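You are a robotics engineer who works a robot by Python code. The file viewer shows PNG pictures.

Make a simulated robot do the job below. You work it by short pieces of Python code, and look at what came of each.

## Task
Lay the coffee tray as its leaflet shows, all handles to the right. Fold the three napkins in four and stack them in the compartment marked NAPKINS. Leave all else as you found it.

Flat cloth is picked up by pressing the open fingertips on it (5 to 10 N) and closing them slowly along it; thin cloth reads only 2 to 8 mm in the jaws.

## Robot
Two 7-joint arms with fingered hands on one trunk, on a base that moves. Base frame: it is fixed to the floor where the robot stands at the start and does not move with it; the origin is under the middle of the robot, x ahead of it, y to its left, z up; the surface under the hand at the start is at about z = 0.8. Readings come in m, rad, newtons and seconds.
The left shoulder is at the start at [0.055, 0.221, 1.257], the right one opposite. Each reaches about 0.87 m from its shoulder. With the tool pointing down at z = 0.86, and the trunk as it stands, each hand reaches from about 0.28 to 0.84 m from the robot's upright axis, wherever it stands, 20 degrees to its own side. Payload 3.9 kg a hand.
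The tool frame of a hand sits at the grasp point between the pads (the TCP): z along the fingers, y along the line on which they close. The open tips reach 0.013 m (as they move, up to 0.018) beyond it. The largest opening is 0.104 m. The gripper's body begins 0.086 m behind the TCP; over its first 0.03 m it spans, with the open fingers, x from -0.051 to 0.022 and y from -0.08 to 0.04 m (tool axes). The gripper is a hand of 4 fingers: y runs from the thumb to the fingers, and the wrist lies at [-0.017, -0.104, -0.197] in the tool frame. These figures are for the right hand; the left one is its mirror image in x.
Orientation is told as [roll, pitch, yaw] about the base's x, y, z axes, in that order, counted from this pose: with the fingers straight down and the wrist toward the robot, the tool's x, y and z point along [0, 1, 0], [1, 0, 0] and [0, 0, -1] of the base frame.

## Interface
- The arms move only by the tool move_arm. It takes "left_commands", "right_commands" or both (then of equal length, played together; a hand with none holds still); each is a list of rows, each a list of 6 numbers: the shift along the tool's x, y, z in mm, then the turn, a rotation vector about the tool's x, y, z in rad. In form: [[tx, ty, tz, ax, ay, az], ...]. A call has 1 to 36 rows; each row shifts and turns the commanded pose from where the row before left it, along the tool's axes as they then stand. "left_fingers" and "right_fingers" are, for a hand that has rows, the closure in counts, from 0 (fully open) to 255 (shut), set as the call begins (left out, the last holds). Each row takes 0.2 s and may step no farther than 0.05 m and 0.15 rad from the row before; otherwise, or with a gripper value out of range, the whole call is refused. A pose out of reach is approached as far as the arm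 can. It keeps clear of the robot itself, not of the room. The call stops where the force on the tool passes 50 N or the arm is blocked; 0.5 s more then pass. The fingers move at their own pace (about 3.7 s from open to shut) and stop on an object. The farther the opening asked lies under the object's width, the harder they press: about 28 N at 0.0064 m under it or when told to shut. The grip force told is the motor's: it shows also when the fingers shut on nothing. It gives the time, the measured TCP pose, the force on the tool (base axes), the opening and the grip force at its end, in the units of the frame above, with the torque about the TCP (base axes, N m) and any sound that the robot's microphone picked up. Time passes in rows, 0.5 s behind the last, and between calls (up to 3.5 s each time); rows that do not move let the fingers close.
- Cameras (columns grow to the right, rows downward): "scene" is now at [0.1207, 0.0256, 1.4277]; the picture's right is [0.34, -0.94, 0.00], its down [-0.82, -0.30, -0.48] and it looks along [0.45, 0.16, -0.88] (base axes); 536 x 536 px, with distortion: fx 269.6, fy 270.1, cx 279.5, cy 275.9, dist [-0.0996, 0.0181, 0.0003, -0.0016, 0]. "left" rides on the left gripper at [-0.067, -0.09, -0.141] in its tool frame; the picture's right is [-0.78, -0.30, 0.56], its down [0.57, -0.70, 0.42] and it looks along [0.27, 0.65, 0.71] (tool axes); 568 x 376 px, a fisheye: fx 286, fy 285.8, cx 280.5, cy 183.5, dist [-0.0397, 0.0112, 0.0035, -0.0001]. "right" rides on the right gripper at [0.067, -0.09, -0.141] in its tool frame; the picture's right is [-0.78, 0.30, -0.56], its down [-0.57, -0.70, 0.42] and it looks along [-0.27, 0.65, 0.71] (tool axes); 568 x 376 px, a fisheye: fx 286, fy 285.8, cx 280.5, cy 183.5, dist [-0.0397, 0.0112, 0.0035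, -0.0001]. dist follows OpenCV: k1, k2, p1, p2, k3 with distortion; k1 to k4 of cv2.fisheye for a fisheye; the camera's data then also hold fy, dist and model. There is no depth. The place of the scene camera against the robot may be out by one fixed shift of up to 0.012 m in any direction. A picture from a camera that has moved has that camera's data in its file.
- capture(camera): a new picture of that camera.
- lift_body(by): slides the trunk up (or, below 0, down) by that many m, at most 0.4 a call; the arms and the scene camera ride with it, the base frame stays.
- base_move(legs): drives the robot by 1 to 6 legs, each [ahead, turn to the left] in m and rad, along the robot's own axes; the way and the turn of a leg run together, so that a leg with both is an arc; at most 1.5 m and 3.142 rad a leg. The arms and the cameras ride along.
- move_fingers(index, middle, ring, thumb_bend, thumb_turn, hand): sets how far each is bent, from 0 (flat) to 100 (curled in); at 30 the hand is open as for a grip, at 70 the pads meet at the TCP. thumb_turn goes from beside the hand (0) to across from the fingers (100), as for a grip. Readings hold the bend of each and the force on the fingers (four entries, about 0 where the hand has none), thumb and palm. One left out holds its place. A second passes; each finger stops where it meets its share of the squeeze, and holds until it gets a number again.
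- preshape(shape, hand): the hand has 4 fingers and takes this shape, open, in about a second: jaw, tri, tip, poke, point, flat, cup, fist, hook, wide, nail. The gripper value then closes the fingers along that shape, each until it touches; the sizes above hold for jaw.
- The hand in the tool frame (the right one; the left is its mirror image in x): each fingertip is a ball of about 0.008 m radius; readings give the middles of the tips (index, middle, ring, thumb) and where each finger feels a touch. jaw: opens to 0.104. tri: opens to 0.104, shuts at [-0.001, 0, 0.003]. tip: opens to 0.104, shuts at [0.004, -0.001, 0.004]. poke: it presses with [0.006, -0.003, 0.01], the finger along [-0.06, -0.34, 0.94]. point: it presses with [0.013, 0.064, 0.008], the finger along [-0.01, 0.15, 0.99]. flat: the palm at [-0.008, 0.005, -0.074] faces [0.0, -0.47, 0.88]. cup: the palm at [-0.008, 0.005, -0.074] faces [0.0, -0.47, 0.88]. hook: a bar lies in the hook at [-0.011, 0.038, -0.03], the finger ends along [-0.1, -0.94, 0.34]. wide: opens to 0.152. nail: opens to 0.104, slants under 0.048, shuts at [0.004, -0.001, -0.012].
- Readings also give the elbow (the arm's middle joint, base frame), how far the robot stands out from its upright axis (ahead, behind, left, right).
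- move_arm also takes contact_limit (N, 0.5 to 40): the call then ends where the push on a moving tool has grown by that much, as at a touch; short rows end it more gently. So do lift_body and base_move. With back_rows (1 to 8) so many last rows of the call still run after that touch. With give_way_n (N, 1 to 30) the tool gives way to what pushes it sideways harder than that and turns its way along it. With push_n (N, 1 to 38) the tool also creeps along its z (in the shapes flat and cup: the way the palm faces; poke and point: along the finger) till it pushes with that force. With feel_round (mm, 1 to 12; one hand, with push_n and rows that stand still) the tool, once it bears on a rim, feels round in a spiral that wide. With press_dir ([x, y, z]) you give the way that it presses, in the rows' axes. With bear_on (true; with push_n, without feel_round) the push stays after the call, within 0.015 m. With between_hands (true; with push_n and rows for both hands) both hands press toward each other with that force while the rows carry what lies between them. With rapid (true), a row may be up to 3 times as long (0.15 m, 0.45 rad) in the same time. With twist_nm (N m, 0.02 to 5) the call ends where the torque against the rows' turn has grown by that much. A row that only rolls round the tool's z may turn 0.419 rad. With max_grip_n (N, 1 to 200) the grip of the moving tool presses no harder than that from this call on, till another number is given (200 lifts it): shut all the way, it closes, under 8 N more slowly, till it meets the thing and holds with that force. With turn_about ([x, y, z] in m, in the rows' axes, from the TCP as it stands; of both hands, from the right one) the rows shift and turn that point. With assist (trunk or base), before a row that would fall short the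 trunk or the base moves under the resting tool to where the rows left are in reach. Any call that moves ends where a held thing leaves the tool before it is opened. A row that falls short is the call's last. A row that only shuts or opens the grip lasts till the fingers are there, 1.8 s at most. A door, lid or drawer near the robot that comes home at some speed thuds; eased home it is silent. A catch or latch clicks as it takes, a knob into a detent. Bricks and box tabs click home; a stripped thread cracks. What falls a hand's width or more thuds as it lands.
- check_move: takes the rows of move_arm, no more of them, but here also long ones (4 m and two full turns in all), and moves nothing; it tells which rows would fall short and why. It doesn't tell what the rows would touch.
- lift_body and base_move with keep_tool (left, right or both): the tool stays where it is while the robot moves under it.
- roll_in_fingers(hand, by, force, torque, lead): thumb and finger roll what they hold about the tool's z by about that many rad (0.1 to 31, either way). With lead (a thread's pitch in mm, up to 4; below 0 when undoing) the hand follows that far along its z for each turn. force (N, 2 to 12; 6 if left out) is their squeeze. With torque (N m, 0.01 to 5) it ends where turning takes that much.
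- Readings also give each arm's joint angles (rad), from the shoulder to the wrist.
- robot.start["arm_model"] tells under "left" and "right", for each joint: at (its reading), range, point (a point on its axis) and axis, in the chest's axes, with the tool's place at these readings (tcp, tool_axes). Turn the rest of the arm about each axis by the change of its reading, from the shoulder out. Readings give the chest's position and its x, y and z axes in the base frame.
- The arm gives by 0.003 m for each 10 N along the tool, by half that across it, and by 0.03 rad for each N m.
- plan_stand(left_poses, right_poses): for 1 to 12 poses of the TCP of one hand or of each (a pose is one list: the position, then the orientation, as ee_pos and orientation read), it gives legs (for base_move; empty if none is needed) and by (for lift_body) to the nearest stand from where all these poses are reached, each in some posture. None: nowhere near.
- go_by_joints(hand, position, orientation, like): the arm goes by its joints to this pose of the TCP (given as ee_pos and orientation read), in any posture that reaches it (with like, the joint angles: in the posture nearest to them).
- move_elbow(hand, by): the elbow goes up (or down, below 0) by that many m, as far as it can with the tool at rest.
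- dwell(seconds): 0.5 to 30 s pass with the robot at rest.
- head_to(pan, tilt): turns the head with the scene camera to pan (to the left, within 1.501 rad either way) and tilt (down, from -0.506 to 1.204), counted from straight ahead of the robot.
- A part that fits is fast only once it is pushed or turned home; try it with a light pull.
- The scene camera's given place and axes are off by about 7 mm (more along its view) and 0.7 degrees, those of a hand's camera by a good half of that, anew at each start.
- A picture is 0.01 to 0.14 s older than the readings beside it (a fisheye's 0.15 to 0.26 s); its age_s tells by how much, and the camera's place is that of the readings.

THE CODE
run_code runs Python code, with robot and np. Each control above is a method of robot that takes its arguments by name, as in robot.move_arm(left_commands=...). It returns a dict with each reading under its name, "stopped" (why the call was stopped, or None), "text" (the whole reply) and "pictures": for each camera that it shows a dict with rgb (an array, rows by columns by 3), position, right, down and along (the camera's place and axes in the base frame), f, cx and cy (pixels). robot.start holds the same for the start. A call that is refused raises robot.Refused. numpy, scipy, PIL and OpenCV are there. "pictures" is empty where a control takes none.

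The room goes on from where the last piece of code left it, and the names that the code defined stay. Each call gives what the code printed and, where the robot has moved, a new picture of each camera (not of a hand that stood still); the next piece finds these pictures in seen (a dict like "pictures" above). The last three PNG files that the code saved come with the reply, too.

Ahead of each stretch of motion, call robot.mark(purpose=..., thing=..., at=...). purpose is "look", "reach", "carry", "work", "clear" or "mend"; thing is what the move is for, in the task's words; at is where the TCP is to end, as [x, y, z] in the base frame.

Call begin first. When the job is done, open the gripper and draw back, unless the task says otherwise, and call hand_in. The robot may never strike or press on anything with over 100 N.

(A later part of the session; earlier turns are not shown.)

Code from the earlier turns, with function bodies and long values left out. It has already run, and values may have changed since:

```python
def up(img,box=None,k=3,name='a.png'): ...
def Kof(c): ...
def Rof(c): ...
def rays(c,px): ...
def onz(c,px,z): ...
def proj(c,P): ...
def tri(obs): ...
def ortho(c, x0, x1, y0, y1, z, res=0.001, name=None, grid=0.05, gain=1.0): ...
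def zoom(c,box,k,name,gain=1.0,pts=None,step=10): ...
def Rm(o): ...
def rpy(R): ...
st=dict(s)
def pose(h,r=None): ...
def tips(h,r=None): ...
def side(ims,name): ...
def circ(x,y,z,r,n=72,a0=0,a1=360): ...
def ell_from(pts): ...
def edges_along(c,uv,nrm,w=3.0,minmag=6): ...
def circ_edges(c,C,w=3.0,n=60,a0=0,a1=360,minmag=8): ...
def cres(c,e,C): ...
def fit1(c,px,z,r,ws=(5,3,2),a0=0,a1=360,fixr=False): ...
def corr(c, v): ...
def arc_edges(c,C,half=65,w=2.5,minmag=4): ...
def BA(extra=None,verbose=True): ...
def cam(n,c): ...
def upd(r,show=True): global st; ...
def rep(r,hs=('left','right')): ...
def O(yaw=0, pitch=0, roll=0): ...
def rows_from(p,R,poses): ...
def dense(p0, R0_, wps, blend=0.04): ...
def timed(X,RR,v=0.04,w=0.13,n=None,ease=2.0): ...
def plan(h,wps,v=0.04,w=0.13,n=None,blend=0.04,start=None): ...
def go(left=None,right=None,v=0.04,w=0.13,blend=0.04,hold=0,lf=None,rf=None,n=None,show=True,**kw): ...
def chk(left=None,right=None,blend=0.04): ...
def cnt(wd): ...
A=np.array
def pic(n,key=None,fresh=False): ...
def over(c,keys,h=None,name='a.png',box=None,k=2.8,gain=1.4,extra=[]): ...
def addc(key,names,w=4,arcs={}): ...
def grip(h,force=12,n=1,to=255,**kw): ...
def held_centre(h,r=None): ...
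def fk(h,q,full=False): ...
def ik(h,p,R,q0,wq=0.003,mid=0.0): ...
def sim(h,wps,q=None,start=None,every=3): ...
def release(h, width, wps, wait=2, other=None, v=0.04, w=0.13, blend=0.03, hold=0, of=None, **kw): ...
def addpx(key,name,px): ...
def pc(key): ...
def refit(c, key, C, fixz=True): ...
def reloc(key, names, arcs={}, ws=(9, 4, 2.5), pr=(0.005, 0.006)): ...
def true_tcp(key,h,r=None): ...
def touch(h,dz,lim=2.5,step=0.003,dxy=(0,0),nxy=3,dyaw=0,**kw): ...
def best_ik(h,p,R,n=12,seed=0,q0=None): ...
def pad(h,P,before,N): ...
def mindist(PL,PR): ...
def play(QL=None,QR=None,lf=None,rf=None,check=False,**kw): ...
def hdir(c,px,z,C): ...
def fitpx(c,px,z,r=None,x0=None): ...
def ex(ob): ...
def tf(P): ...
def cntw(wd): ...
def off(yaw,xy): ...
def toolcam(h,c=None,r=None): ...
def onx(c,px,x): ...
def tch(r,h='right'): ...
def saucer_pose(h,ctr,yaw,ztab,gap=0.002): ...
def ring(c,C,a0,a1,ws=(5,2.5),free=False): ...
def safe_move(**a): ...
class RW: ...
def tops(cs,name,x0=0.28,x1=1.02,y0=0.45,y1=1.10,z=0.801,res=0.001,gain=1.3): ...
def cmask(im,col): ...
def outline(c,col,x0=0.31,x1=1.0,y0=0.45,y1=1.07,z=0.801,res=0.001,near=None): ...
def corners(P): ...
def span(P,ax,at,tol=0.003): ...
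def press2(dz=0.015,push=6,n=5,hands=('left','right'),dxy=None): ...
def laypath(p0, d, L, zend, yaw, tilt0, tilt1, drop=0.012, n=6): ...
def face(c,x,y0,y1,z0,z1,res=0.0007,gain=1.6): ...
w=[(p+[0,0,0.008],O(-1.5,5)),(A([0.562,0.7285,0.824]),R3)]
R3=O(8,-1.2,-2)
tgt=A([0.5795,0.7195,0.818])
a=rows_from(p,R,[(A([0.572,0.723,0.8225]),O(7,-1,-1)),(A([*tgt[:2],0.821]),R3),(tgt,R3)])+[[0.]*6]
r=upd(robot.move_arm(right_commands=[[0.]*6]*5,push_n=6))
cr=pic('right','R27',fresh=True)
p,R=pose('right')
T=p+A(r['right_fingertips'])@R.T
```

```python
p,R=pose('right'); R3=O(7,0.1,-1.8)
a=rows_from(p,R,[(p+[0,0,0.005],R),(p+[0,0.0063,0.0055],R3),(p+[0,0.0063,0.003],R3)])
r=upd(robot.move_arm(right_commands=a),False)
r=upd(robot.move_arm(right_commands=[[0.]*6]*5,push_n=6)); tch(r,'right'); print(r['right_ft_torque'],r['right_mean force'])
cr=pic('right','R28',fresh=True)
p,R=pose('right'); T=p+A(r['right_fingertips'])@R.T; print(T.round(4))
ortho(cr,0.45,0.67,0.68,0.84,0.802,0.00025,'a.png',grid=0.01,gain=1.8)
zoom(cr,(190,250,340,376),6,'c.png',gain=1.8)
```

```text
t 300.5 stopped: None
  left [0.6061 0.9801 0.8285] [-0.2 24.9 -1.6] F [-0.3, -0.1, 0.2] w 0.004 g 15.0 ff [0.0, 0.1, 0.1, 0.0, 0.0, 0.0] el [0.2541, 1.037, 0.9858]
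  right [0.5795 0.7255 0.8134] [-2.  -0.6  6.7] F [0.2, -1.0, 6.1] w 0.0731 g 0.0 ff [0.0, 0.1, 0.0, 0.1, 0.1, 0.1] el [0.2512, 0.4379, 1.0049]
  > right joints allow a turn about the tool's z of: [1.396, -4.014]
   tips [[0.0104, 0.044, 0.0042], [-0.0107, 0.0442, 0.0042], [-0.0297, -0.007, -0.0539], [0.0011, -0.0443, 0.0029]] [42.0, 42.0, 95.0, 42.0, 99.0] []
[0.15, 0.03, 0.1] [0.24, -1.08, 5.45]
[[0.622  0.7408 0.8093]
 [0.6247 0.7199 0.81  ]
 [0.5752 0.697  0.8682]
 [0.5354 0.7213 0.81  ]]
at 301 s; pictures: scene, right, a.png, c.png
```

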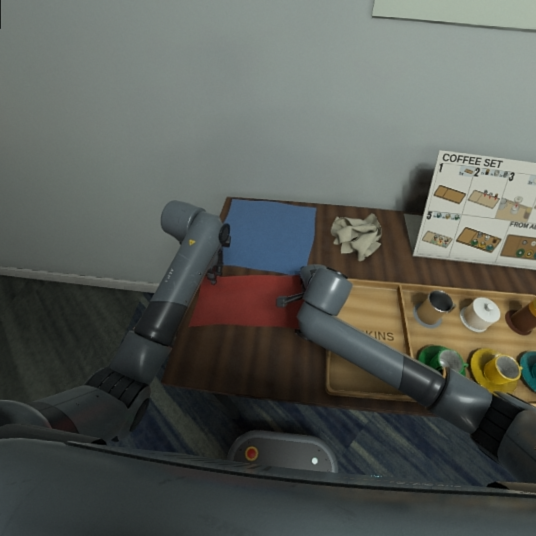

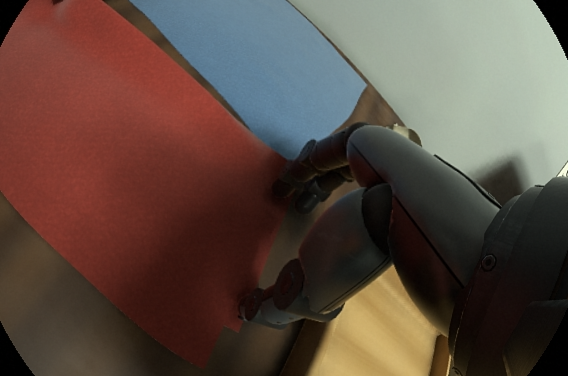

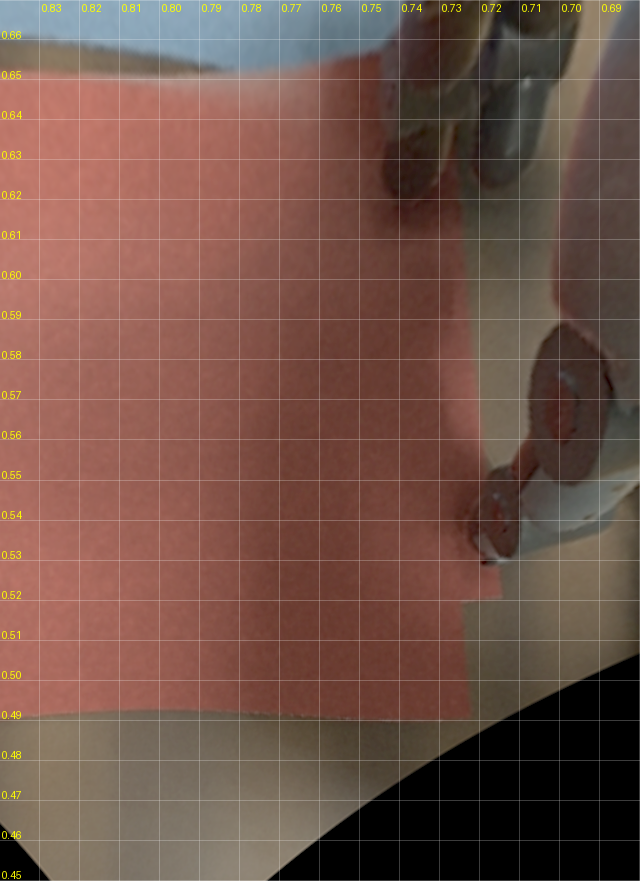

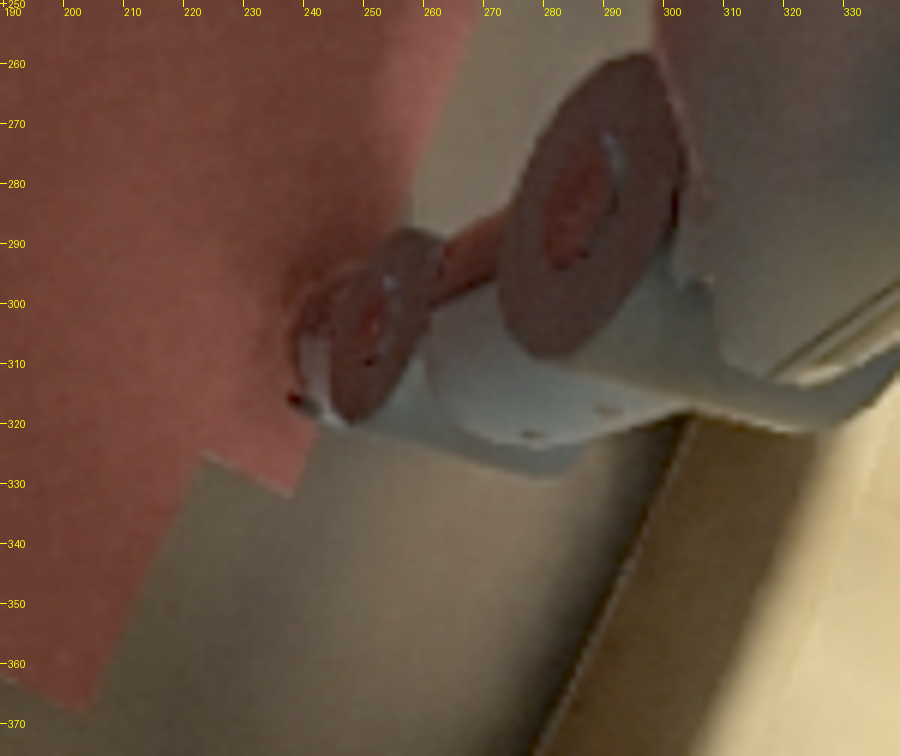

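```python
p,R=pose('right')
a=rows_from(p,R,[(p+A([-0.003,0.0002,0])*i,R) for i in range(1,6)])+[[0.]*6]
r=upd(robot.move_arm(right_commands=a,right_fingers=cnt(0.103),push_n=5)); tch(r,'right'); print(r['right_ft_torque'],r['right_mean force'])
cr=pic('right','R29',fresh=True)
ortho(cr,0.45,0.67,0.68,0.90,0.802,0.0003,'a.png',grid=0.01,gain=1.8)
```

```text
t 302.2 stopped: None
  left [0.6062 0.98   0.8285] [-0.2 24.9 -1.6] F [-0.3, 0.0, 0.0] w 0.004 g 14.7 ff [0.0, 0.0, 0.0, 0.1, 0.0, 0.1] el [0.2541, 1.037, 0.9858]
  right [0.5653 0.7261 0.8111] [-2.1 -0.8  6.6] F [1.5, -1.0, 4.5] w 0.097 g 0.0 ff [0.0, 2.4, 0.1, 0.1, 0.0, 0.0] el [0.2409, 0.435, 1.002]
  > right joints allow a turn about the tool's z of: [1.222, -4.189]
   tips [[0.0118, 0.0596, 0.0023], [-0.0102, 0.0624, 0.0041], [-0.0297, -0.007, -0.0539], [-0.0007, -0.0602, 0.0011]] [30.0, 29.0, 95.0, 35.0, 98.0] ['right_touch: [-, [-0.0067, 0.0646, 0.0124], -, -]']
Traceback (most recent call last):
  File "code124", line 3, in <module>
    r=upd(robot.move_arm(right_commands=a,right_fingers=cnt(0.103),push_n=5)); tch(r,'right'); print(r['right_ft_torque'],r['right_mean force'])
                                                                                                                          ~^^^^^^^^^^^^^^^^^^^^
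KeyError: 'right_mean force'
at 302 s; pictures: scene, right
```

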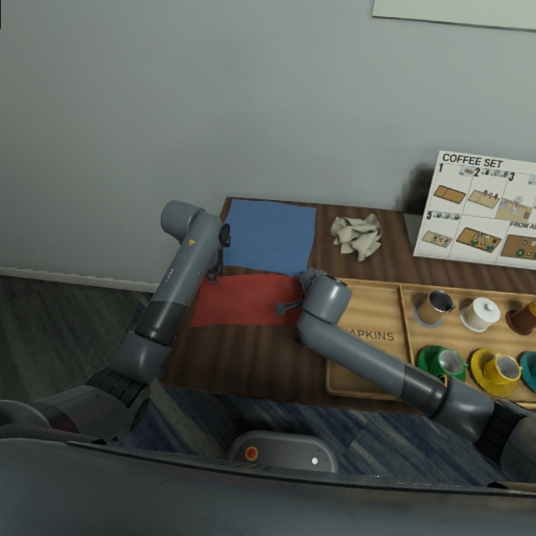

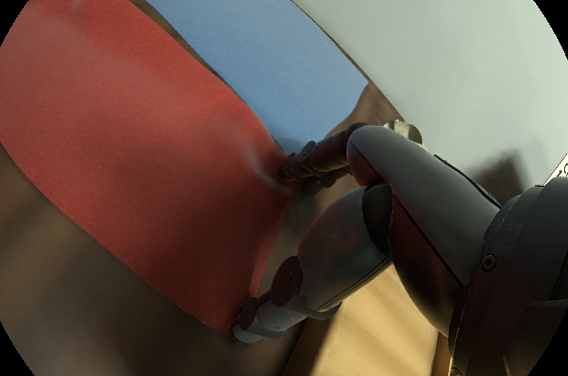

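```python
cr=pic('right','R29',fresh=True); cl=pic('left','L29',fresh=True); sc=pic('scene','S14',fresh=True)
ortho(cr,0.45,0.67,0.68,0.90,0.802,0.0003,'b.png',grid=0.01,gain=1.8)
tops([sc,cl,cr],'a.png',x0=0.36,x1=0.72,y0=0.68,y1=1.08,res=0.0008,gain=1.6,z=0.803)
zoom(cr,(170,110,370,360),4,'c.png',gain=1.8)
```

```text
at 304 s; pictures: b.png, a.png, c.png
```

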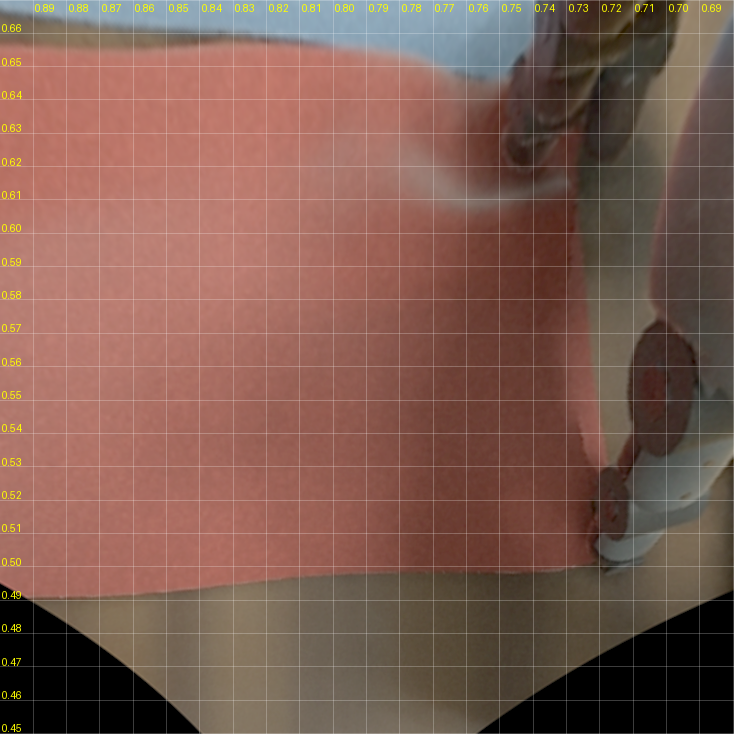

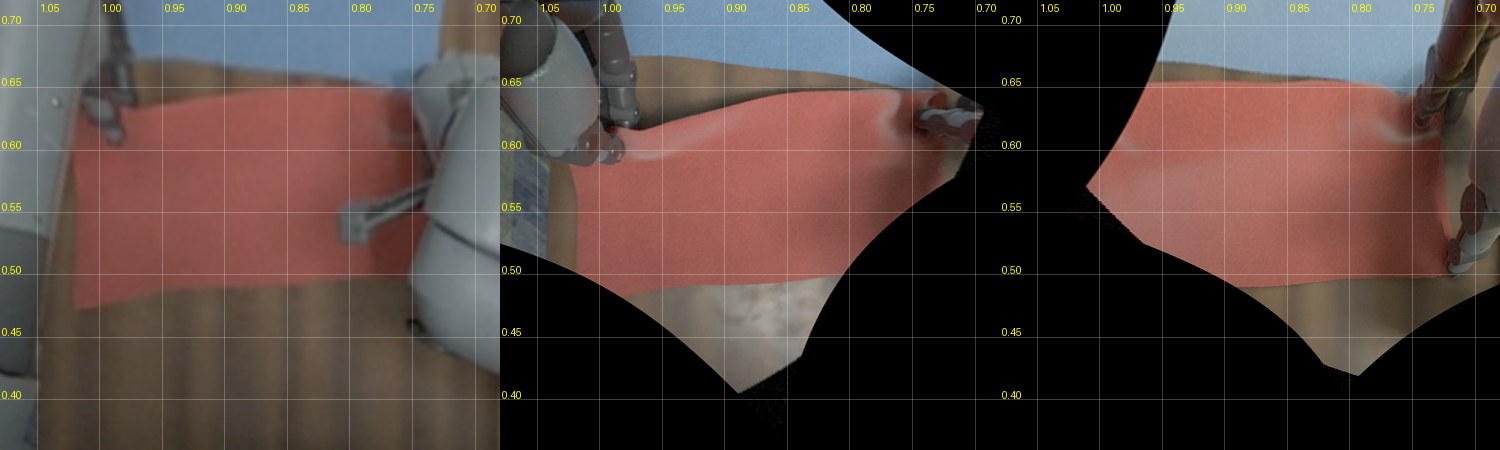

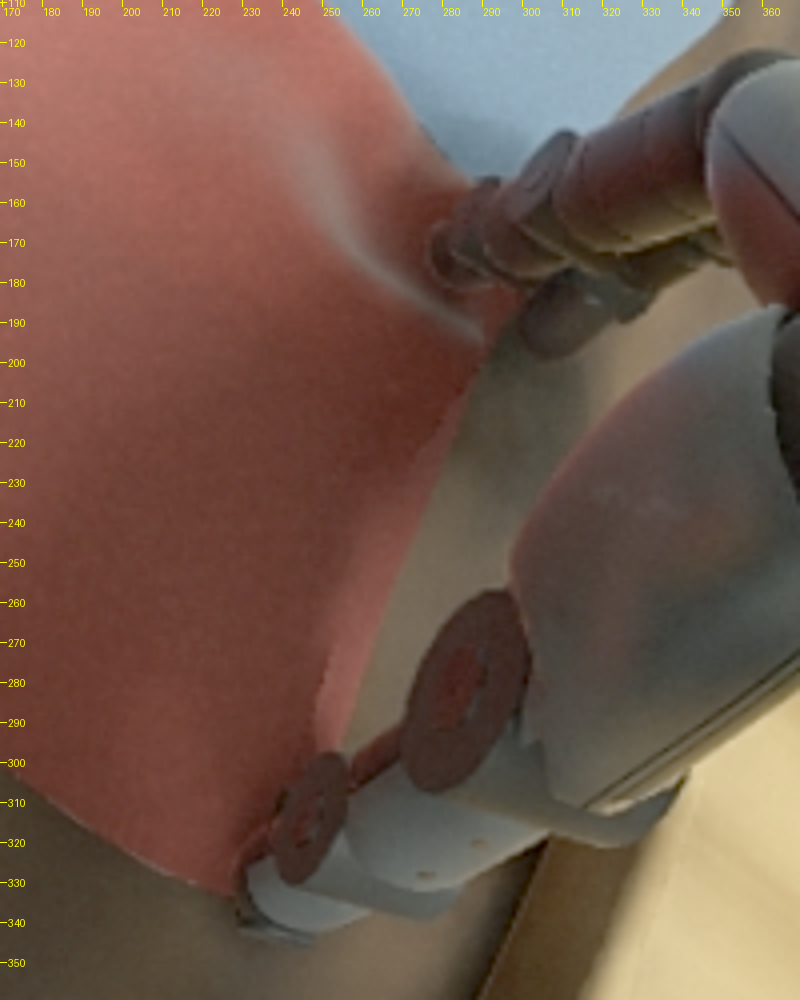

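```python
def trial(h,seq,q=None):
    q=A(st[h+'_joint angles']) if q is None else q; s=fk(h,q)
    for nm,w in seq:
        P=plan(h,w,start=s); E=0; m6=9
        for p,R in P:
            q,e=ik(h,p,R,q,mid=0.003); E=max(E,e); m6=min(m6,abs(q[5]))
        s=P[-1]; print(h,nm,q.round(2),'err',round(E,4),'minj6',round(m6,2),'el',fk(h,q,True)[2][3].round(2))
    return q
for xr,xl in ((0,0.095),(0.095,0)):
    print(xr,xl)
    trial('right',[('pre',[(A([0.56,0.74,0.87]),O(20)),(A([0.52+xr,0.83,0.88]),O(88))]),('pinch',[(A([0.52+xr,0.872,0.815]),O(88))]),('up',[(A([0.52+xr,0.872,0.97]),O(88))]),('over',[(A([0.437+xr,0.505,0.97]),O(88))]),('laid',[(A([0.44+xr,0.645,0.84]),O(88,25))])])
    trial('left',[('pre',[(A([0.62,0.98,0.87]),O(-15,15)),(A([0.52+xl,0.92,0.88]),O(-92))]),('pinch',[(A([0.52+xl,0.872,0.815]),O(-92))]),('up',[(A([0.52+xl,0.872,0.97]),O(-92))]),('over',[(A([0.437+xl,0.505,0.97]),O(-92))]),('laid',[(A([0.44+xl,0.645,0.84]),O(-92,-25))])])
```

```text
0 0.095
right pre [ 0.8   0.61 -1.14  1.89  1.16 -0.97 -0.3 ] err 0.0 minj6 0.95 el [0.36 0.42 1.1 ]
right pinch [ 0.79  0.43 -1.23  1.66  1.08 -0.87 -0.34] err 0.0 minj6 0.87 el [0.36 0.47 1.07]
right up [ 0.98  0.56 -1.09  1.93  1.23 -1.08 -0.14] err 0.0 minj6 0.88 el [0.39 0.45 1.13]
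right over [ 0.01  1.72 -0.23  2.31  2.12 -0.93 -1.09] err 0.0001 minj6 0.93 el [0.15 0.25 1.29]
right laid [ 0.52  0.92 -1.09  2.22  0.92 -1.34 -0.29] err 0.0001 minj6 0.96 el [0.27 0.34 1.1 ]
left pre [ 0.57  0.85 -0.63  1.66  1.55 -1.27 -1.01] err 0.0 minj6 1.22 el [0.32 1.17 1.1 ]
left pinch [ 0.62  0.74 -0.81  1.52  1.5  -1.12 -1.03] err 0.0 minj6 1.12 el [0.33 1.14 1.09]
left up [ 0.78  0.96 -0.74  1.8   1.68 -1.24 -0.8 ] err 0.0 minj6 1.12 el [0.35 1.18 1.16]
left over [ 1.25  0.18 -1.21  1.46  1.31 -0.97 -0.15] err 0.0 minj6 0.97 el [0.43 0.94 1.17]
left laid [ 0.64  0.54 -1.02  1.64  1.63 -0.66 -0.96] err 0.0 minj6 0.63 el [0.34 1.09 1.06]
0.095 0
right pre [ 0.93  0.46 -1.06  1.49  1.36 -1.01 -0.58] err 0.0 minj6 0.93 el [0.39 0.47 1.11]
right pinch [ 0.94  0.27 -1.14  1.22  1.35 -0.89 -0.66] err 0.0 minj6 0.89 el [0.39 0.52 1.1 ]
right up [ 1.11  0.45 -1.05  1.54  1.43 -1.08 -0.42] err 0.0 minj6 0.9 el [0.41 0.49 1.16]
right over [ 0.5   1.42 -0.59  2.01  1.98 -1.14 -1.04] err 0.0 minj6 1.07 el [0.22 0.27 1.22]
right laid [ 0.81  0.86 -1.19  1.91  1.15 -1.23 -0.4 ] err 0.0 minj6 1.13 el [0.34 0.36 1.13]
left pre [ 0.29  1.   -0.55  2.05  1.49 -1.19 -0.88] err 0.0 minj6 1.19 el [0.24 1.22 1.1 ]
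left pinch [ 0.37  0.88 -0.77  1.92  1.35 -1.06 -0.86] err 0.0 minj6 1.06 el [0.27 1.19 1.08]
left up [ 0.53  1.1  -0.62  2.19  1.59 -1.19 -0.64] err 0.0 minj6 1.06 el [0.29 1.22 1.15]
left over [ 1.13  0.21 -1.26  1.77  1.05 -1.03  0.14] err 0.0 minj6 1.03 el [0.42 0.96 1.14]
left laid [ 0.7   0.74 -1.36  1.97  1.32 -0.34 -0.55] err 0.0001 minj6 0.34 el [0.34 1.13 1.09]
at 304 s; pictures: none, as the robot has not moved
```

```python
robot.mark(purpose='reach',thing='red napkin, second fold',at=[0.568,0.872,0.815])
p,R=pose('left')
PL=[(p+[0.001*i,0,0.001*i],R) for i in (1,2,3)]
PL+=plan('left',[(p+[0.008,0,0.004],O(-1.5,23)),(p+[0.026,0,0.012],O(-1.5,18)),(p+[0.028,0,0.04],O(-5,13))],v=0.016,blend=0.012,start=PL[-1])
PL+=plan('left',[(A([0.59,0.985,0.895]),O(-35,5)),(A([0.525,0.945,0.885]),O(-88,0))],start=PL[-1],blend=0.03)
p,R=pose('right')
PR=plan('right',[(p+[0,0,0.03],R),(A([0.585,0.74,0.885]),O(35)),(A([0.618,0.80,0.885]),O(92))],n=len(PL),blend=0.02)
print(len(PL),len(PR),mindist(PL,PR))
play(PL,PR,check=True)
```

```text
23 23 [0.25 0.25 0.25 0.25 0.24 0.24 0.23 0.23 0.22 0.21 0.2  0.19 0.17 0.16 0.15 0.14 0.12 0.11 0.11 0.1  0.11 0.11 0.11]
every row is in reach
left fingertips at the last pose, as now bent (base frame): [[0.518, 0.937, 0.881], [0.536, 0.939, 0.882], [0.555, 0.95, 0.949], [0.524, 0.953, 0.884]]
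right fingertips at the last pose, as now bent (base frame): [[0.603, 0.857, 0.879], [0.626, 0.858, 0.878], [0.648, 0.794, 0.936], [0.62, 0.74, 0.881]]
at 304 s; pictures: scene, right
```

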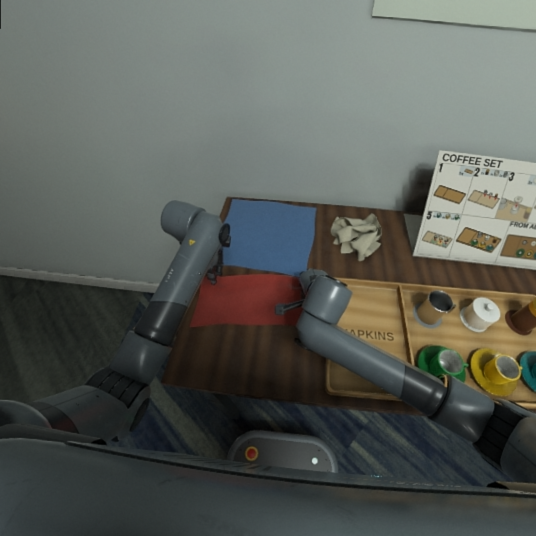

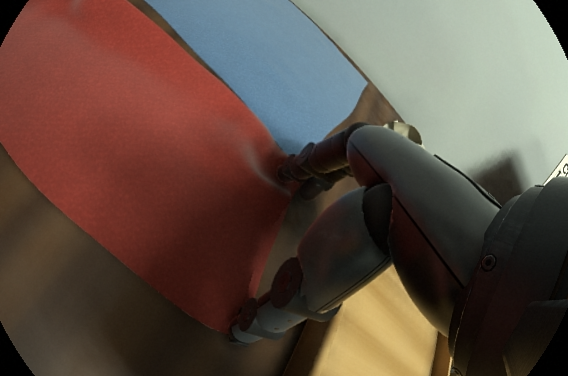

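```python
r=play(PL,PR,lf=cnt(0.055))
cr=pic('right','R30',fresh=True); cl=pic('left','L30',fresh=True); sc=pic('scene','S15',fresh=True)
tops([sc,cl,cr],'a.png',x0=0.42,x1=0.72,y0=0.68,y1=1.06,res=0.00075,gain=1.6,z=0.803)
```

```text
t 308.6 stopped: None
  left [0.525  0.945  0.8847] [  0.1   0.1 -87.9] F [-0.3, 0.0, 0.2] w 0.0556 g 0.1 ff [0.0, 0.0, 0.1, 0.0, 0.1, 0.0] el [0.202, 1.1199, 0.9988]
  right [0.6173 0.7996 0.8826] [ 0.5  0.2 92.1] F [0.0, -0.5, 0.5] w 0.1021 g 0.1 ff [0.0, 0.0, 0.1, 0.0, 0.0, 0.1] el [0.3818, 0.4571, 1.1099]
  > left joints allow a turn about the tool's z of: [2.793, -1.92]
  > right joints allow a turn about the tool's z of: [2.793, -1.047]
at 309 s; pictures: scene, right, left, a.png
```

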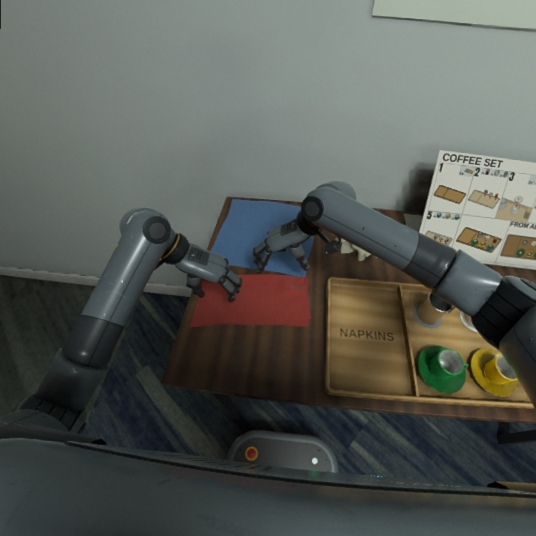

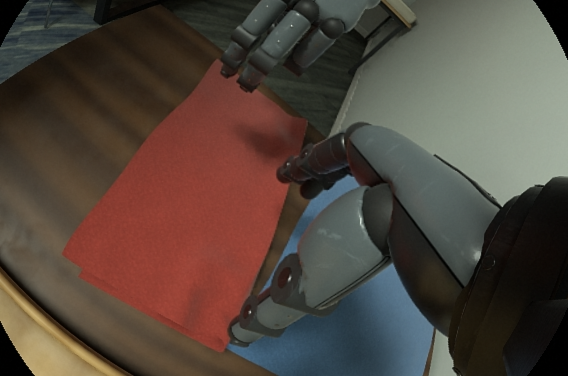

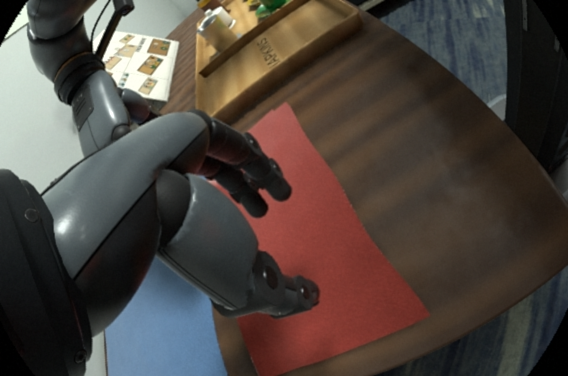

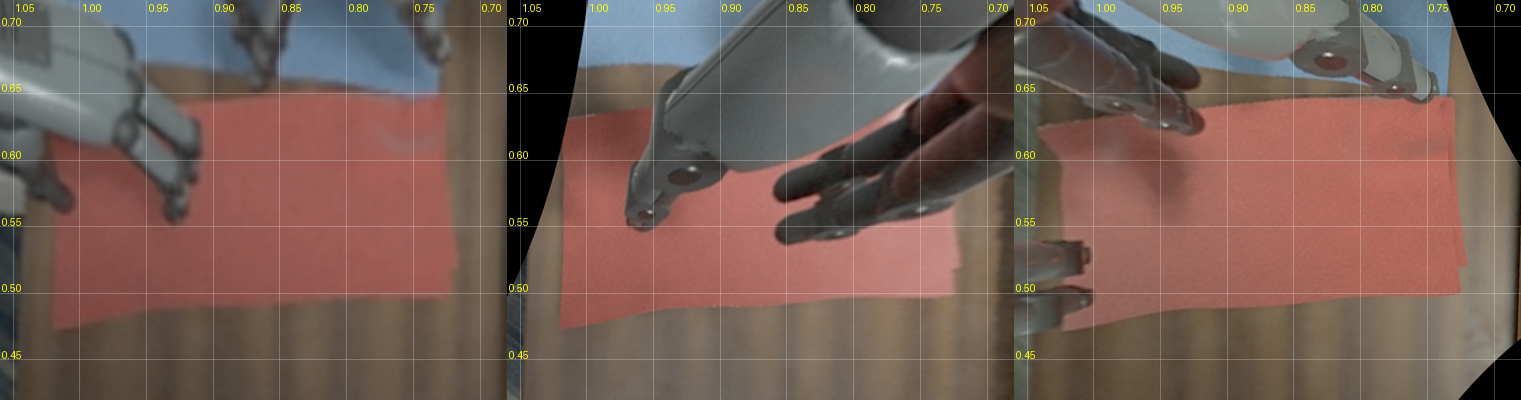

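```python
wl=[(A([0.523,0.885,0.86]),O(-87,-0.7)),(A([0.523,0.870,0.832]),O(-87,-0.7))]
wr=[(A([0.619,0.866,0.86]),O(93,-0.4)),(A([0.619,0.8785,0.832]),O(93,-0.4))]
chk(left=wl,right=wr)
r=go(left=wl,right=wr,n=8,rf=cnt(0.055),blend=0.02)
cr=pic('right','R31',fresh=True); cl=pic('left','L31',fresh=True); sc=pic('scene','S16',fresh=True)
tops([sc,cl,cr],'a.png',x0=0.42,x1=0.72,y0=0.68,y1=1.06,res=0.00075,gain=1.6,z=0.803)
```

```text
5 every row is in reach
left fingertips at the last pose, as now bent (base frame): [[0.514, 0.834, 0.829], [0.535, 0.835, 0.829], [0.552, 0.879, 0.886], [0.521, 0.907, 0.829]]
right fingertips at the last pose, as now bent (base frame): [[0.604, 0.935, 0.83], [0.627, 0.938, 0.829], [0.65, 0.873, 0.886], [0.622, 0.819, 0.83]]
t 310.6 stopped: None
  left [0.5229 0.8701 0.8317] [  0.   -0.9 -87.3] F [-0.2, -0.2, 0.2] w 0.0556 g 0.0 ff [0.0, 0.0, 0.1, 0.1, 0.0, 0.0] el [0.2029, 1.0889, 0.985]
  right [0.6194 0.8792 0.8316] [ 0.1 -0.8 93.3] F [0.1, -0.8, 0.3] w 0.054 g 0.0 ff [0.0, 0.1, 0.1, 0.0, 0.0, 0.0] el [0.3899, 0.537, 1.0971]
  > left joints allow a turn about the tool's z of: [1.222, -1.396]
  > right joints allow a turn about the tool's z of: [1.396, -0.524]
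at 311 s; pictures: scene, right, left, a.png
```

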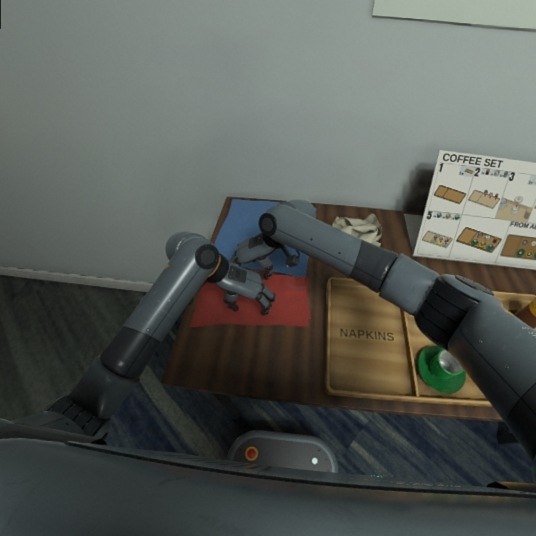

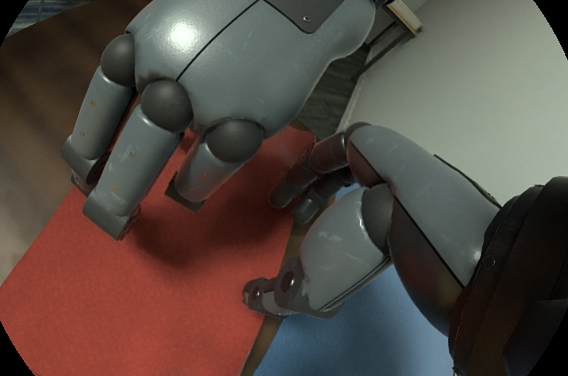

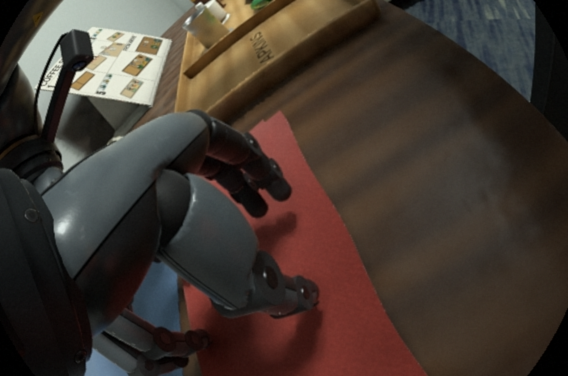

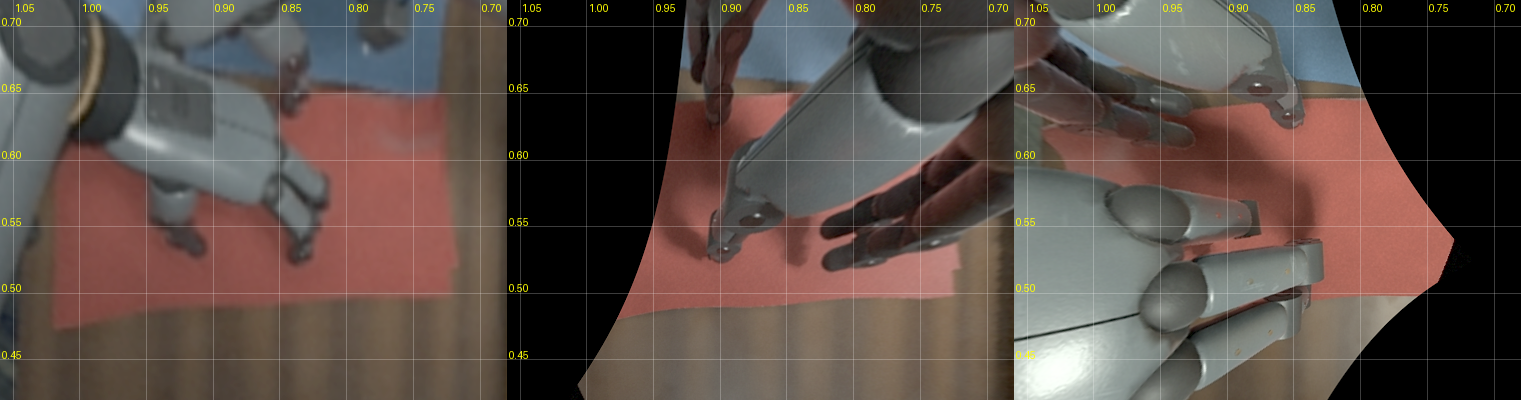

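```python
def share(r,h,base):
    p,R=pose(h); F=A(r[h+'_force'])-A(base[h+'_force']); T=A(r[h+'_ft_torque'])-A(base[h+'_ft_torque'])
    f=R.T@F; t=R.T@T
    print(h,'F tool',f.round(1),'T tool',t.round(3),' y of load %.4f'%((t[0]+0.012*f[1])/f[2]),' x of load %.4f'%((0.012*f[0]-t[1])/f[2]))
base=dict(st)
r=press2(dz=0.011,push=8,n=5)
for h in ('left','right'): share(r,h,base)
```

```text
t 312.5 stopped: None
  left [0.5226 0.8694 0.8145] [  0.2  -0.8 -87.2] F [0.0, 0.9, 7.5] w 0.0548 g 0.0 ff [0.0, 0.1, 0.1, 0.0, 0.1, 0.0] el [0.2011, 1.0882, 0.9838]
  right [0.6192 0.8794 0.8137] [-0.1 -0.6 93.2] F [0.2, -0.5, 7.7] w 0.055 g 0.0 ff [0.0, 0.0, 0.1, 0.0, 0.0, 0.0] el [0.3869, 0.546, 1.0931]
  > left joints allow a turn about the tool's z of: [1.047, -1.396]
  > right joints allow a turn about the tool's z of: [1.396, -0.349]
   tips [[-0.0102, 0.0348, 0.0039], [0.0114, 0.0356, 0.0035], [0.0299, -0.0076, -0.0544], [0.0006, -0.037, 0.0035]] [49.0, 49.0, 95.0, 49.0, 100.0] []
   tips [[0.0109, 0.0353, 0.0035], [-0.0112, 0.0345, 0.0038], [-0.0297, -0.007, -0.0539], [-0.0001, -0.0364, 0.0033]] [49.0, 49.0, 95.0, 49.0, 100.0] []
left F tool [ 0.3 -1.  -7.3] T tool [0.198 0.04  0.011]  y of load -0.0255  x of load 0.0050
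right F tool [-0.1  0.4 -7.4] T tool [ 0.261 -0.015 -0.021]  y of load -0.0359  x of load -0.0018
at 313 s; pictures: scene, right, left
```

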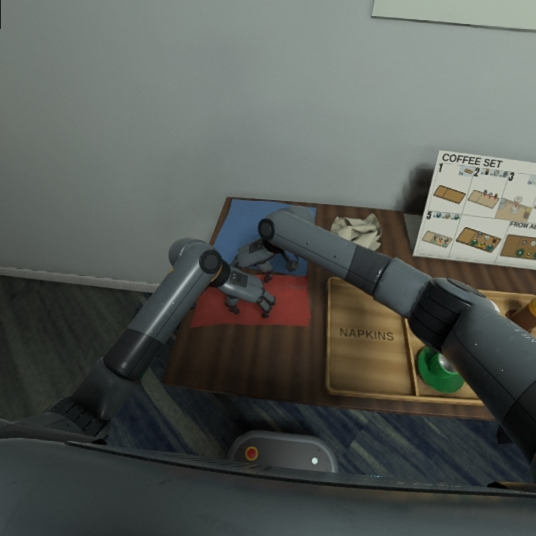

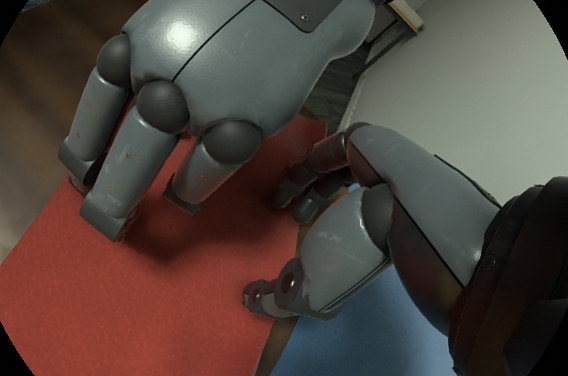

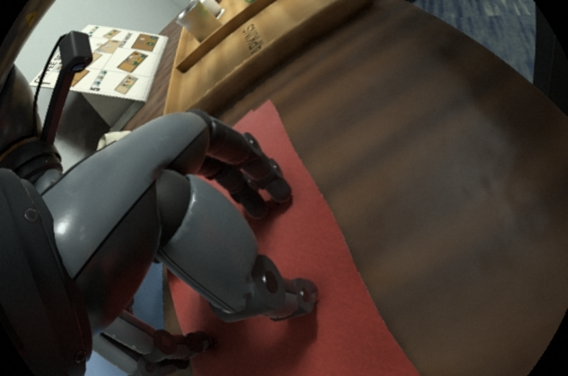

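```python
a={h+'_commands':[[0,0,0,np.radians(dp),0,0]]+[[0.]*6]*2 for h,dp in (('left',0.45),('right',0.65))}
r=upd(robot.move_arm(**a,push_n=8),False)
for h in ('left','right'): share(r,h,base)
ys=[]
for h in ('left','right'):
    p,R=pose(h); f=R.T@(A(r[h+'_force'])-A(base[h+'_force'])); t=R.T@(A(r[h+'_ft_torque'])-A(base[h+'_ft_torque'])); ys.append((t[0]+0.012*f[1])/f[2])
if max(np.abs(ys))<0.024:
    r=upd(robot.move_arm(left_commands=[[0.]*6]*5,right_commands=[[0.]*6]*5,left_fingers=cnt(0.026),right_fingers=cnt(0.026),push_n=8,max_grip_n=7))
    for h in ('left','right'): tch(r,h); share(r,h,base)
cr=pic('right','R32',fresh=True); cl=pic('left','L32',fresh=True); sc=pic('scene','S17',fresh=True)
tops([sc,cl,cr],'a.png',x0=0.42,x1=0.72,y0=0.68,y1=1.06,res=0.00075,gain=1.6,z=0.803)
```

```text
left F tool [ 0.1 -1.8 -7.8] T tool [-0.188 -0.039  0.03 ]  y of load 0.0269  x of load -0.0051
right F tool [ 0.1 -0.3 -7.1] T tool [-0.05  -0.013 -0.05 ]  y of load 0.0076  x of load -0.0019
at 314 s; pictures: scene, a.png
```

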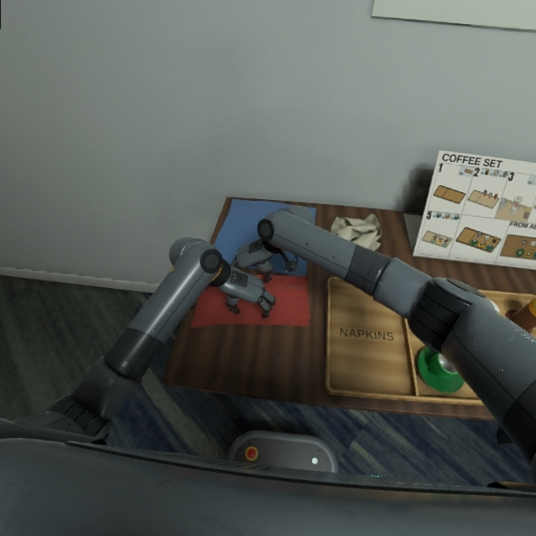

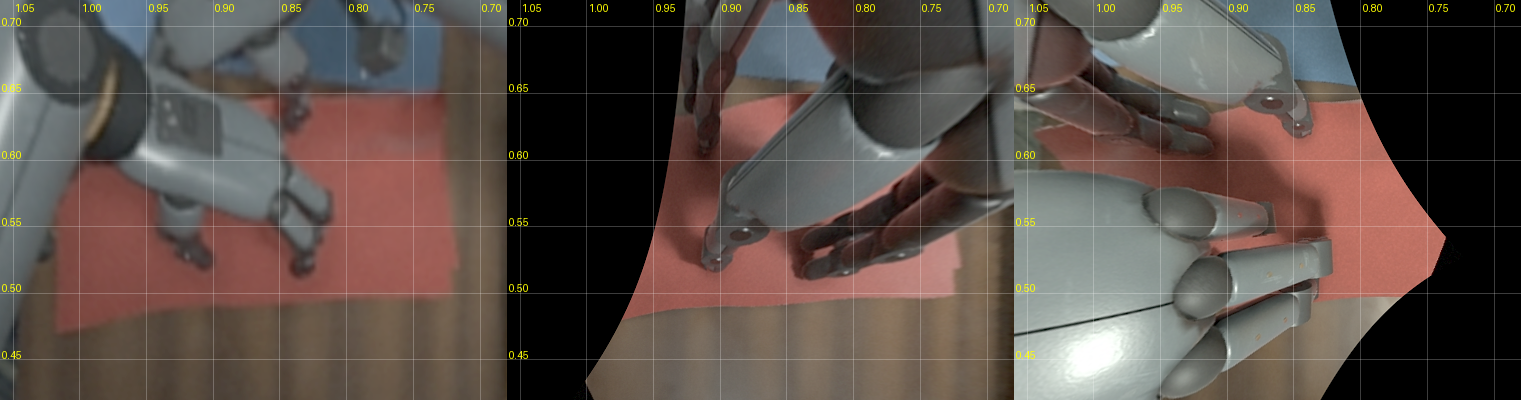

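```python
r=upd(robot.move_arm(left_commands=[[0,0,0,np.radians(-0.22),0,0]]+[[0.]*6]*4,right_commands=[[0.]*6]*5,left_fingers=cnt(0.026),right_fingers=cnt(0.026),push_n=8,max_grip_n=7))
for h in ('left','right'): tch(r,h); share(r,h,base)
cr=pic('right','R33',fresh=True); cl=pic('left','L33',fresh=True); sc=pic('scene','S18',fresh=True)
tops([sc,cl,cr],'a.png',x0=0.42,x1=0.72,y0=0.68,y1=1.06,res=0.00075,gain=1.6,z=0.803)
```

```text
t 315.2 stopped: None
  left [0.523  0.8685 0.8138] [  0.1  -0.8 -87.3] F [0.8, -0.5, 7.6] w 0.026 g 6.3 ff [0.0, 0.1, 0.0, 0.0, 0.1, 0.0] el [0.202, 1.088, 0.9842]
  right [0.6186 0.88   0.8131] [-0.2 -0.4 93.3] F [-0.8, 0.8, 5.5] w 0.0238 g 3.1 ff [0.0, 0.1, 0.0, 0.0, 0.1, 0.1] el [0.3871, 0.5472, 1.093]
  > left joints allow a turn about the tool's z of: [1.047, -1.396]
  > right joints allow a turn about the tool's z of: [1.396, -0.349]
   tips [[-0.0091, 0.0192, 0.0025], [0.0108, 0.0181, 0.0026], [0.0302, -0.0067, -0.0619], [0.0007, -0.0158, 0.0023]] [62.0, 63.0, 100.0, 61.0, 100.0] []
left F tool [ 1.   0.5 -7.4] T tool [-0.177 -0.058  0.009]  y of load 0.0233  x of load -0.0095
   tips [[0.0074, 0.0169, 0.0032], [-0.0107, 0.016, 0.0024], [-0.0308, -0.0068, -0.059], [-0.0002, -0.0147, 0.0003]] [64.0, 64.0, 98.0, 61.0, 100.0] []
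right F tool [ 0.8  1.7 -5.2] T tool [-0.073  0.046  0.001]  y of load 0.0101  x of load 0.0070
at 316 s; pictures: scene, right, left, a.png
```

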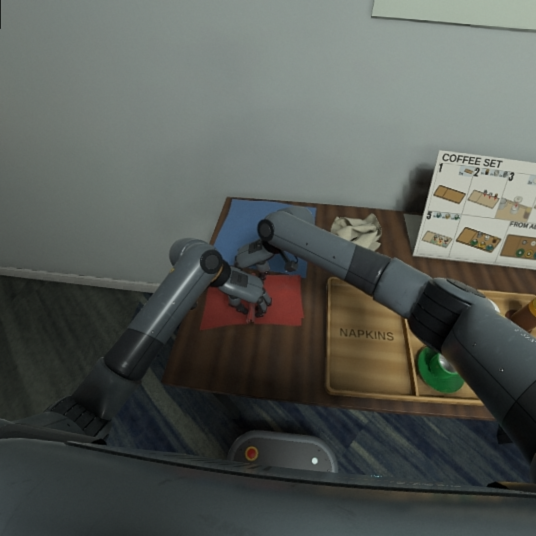

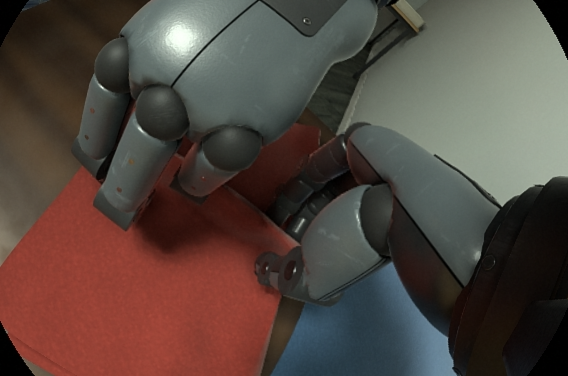

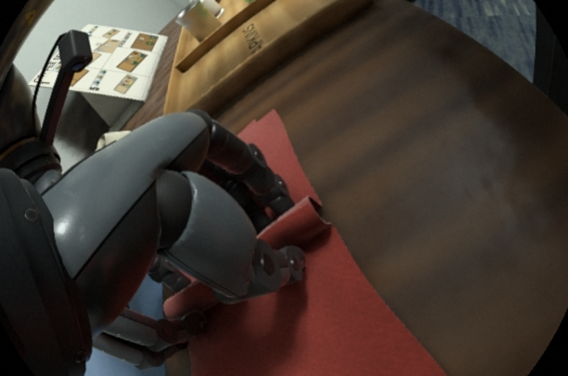

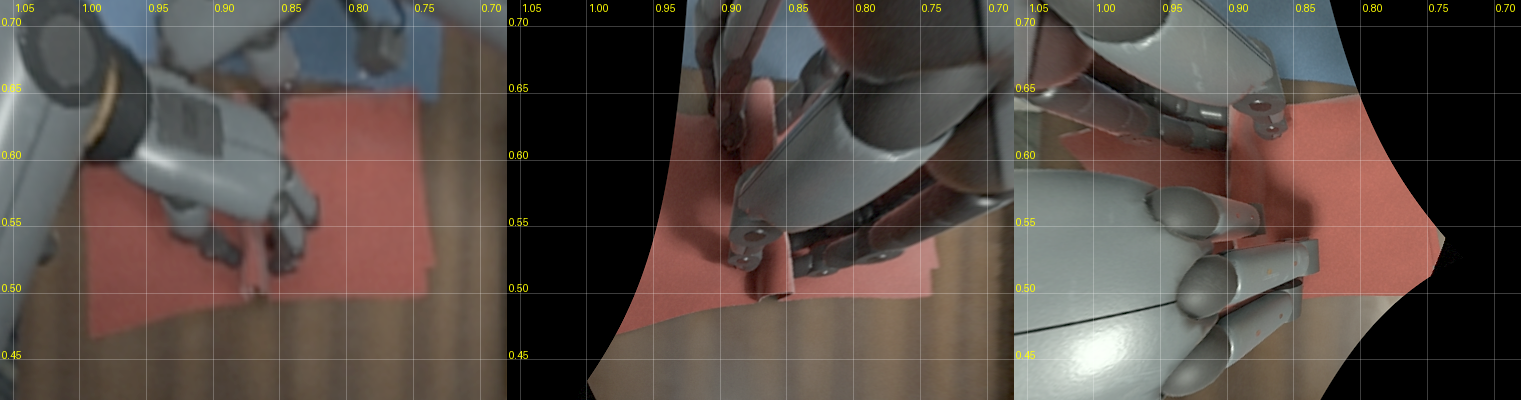

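```python
r=upd(robot.move_arm(left_commands=[[0.]*6]*5,right_commands=[[0.]*6]*5,left_fingers=255,right_fingers=255,push_n=6,max_grip_n=15))
for h in ('left','right'): tch(r,h)
cr=pic('right','R34',fresh=True); cl=pic('left','L34',fresh=True); sc=pic('scene','S19',fresh=True)
tops([sc,cl,cr],'a.png',x0=0.42,x1=0.72,y0=0.68,y1=1.06,res=0.00075,gain=1.6,z=0.803)
ortho(sc,0.30,0.68,0.44,0.72,0.826,0.0005,'b.png',gain=1.3)
```

```text
t 317.3 stopped: None
  left [0.5232 0.8696 0.8137] [  0.1  -0.6 -87.3] F [0.7, 0.1, 6.6] w 0.0105 g 14.9 ff [0.1, 0.0, 0.0, 0.0, 0.0, 0.1] el [0.2021, 1.0879, 0.985]
  right [0.6184 0.8803 0.8132] [-0.3 -0.4 93.2] F [-0.6, 0.0, 7.5] w 0.0083 g 15.3 ff [0.0, 0.0, 0.0, 0.0, 0.0, 0.1] el [0.3871, 0.5472, 1.093]
  > left joints allow a turn about the tool's z of: [1.047, -1.396]
  > right joints allow a turn about the tool's z of: [1.396, -0.349]
   tips [[-0.008, 0.0094, 0.0032], [0.0119, 0.0104, 0.0021], [0.0297, -0.0036, -0.0649], [-0.001, -0.0078, -0.0001]] [70.0, 70.0, 100.0, 67.0, 100.0] []
   tips [[0.0086, 0.0095, 0.0032], [-0.011, 0.0089, 0.0027], [-0.0298, -0.0035, -0.0644], [0.0009, -0.0075, 0.0002]] [70.0, 70.0, 100.0, 67.0, 100.0] []
at 317 s; pictures: scene, right, left, a.png, b.png
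```

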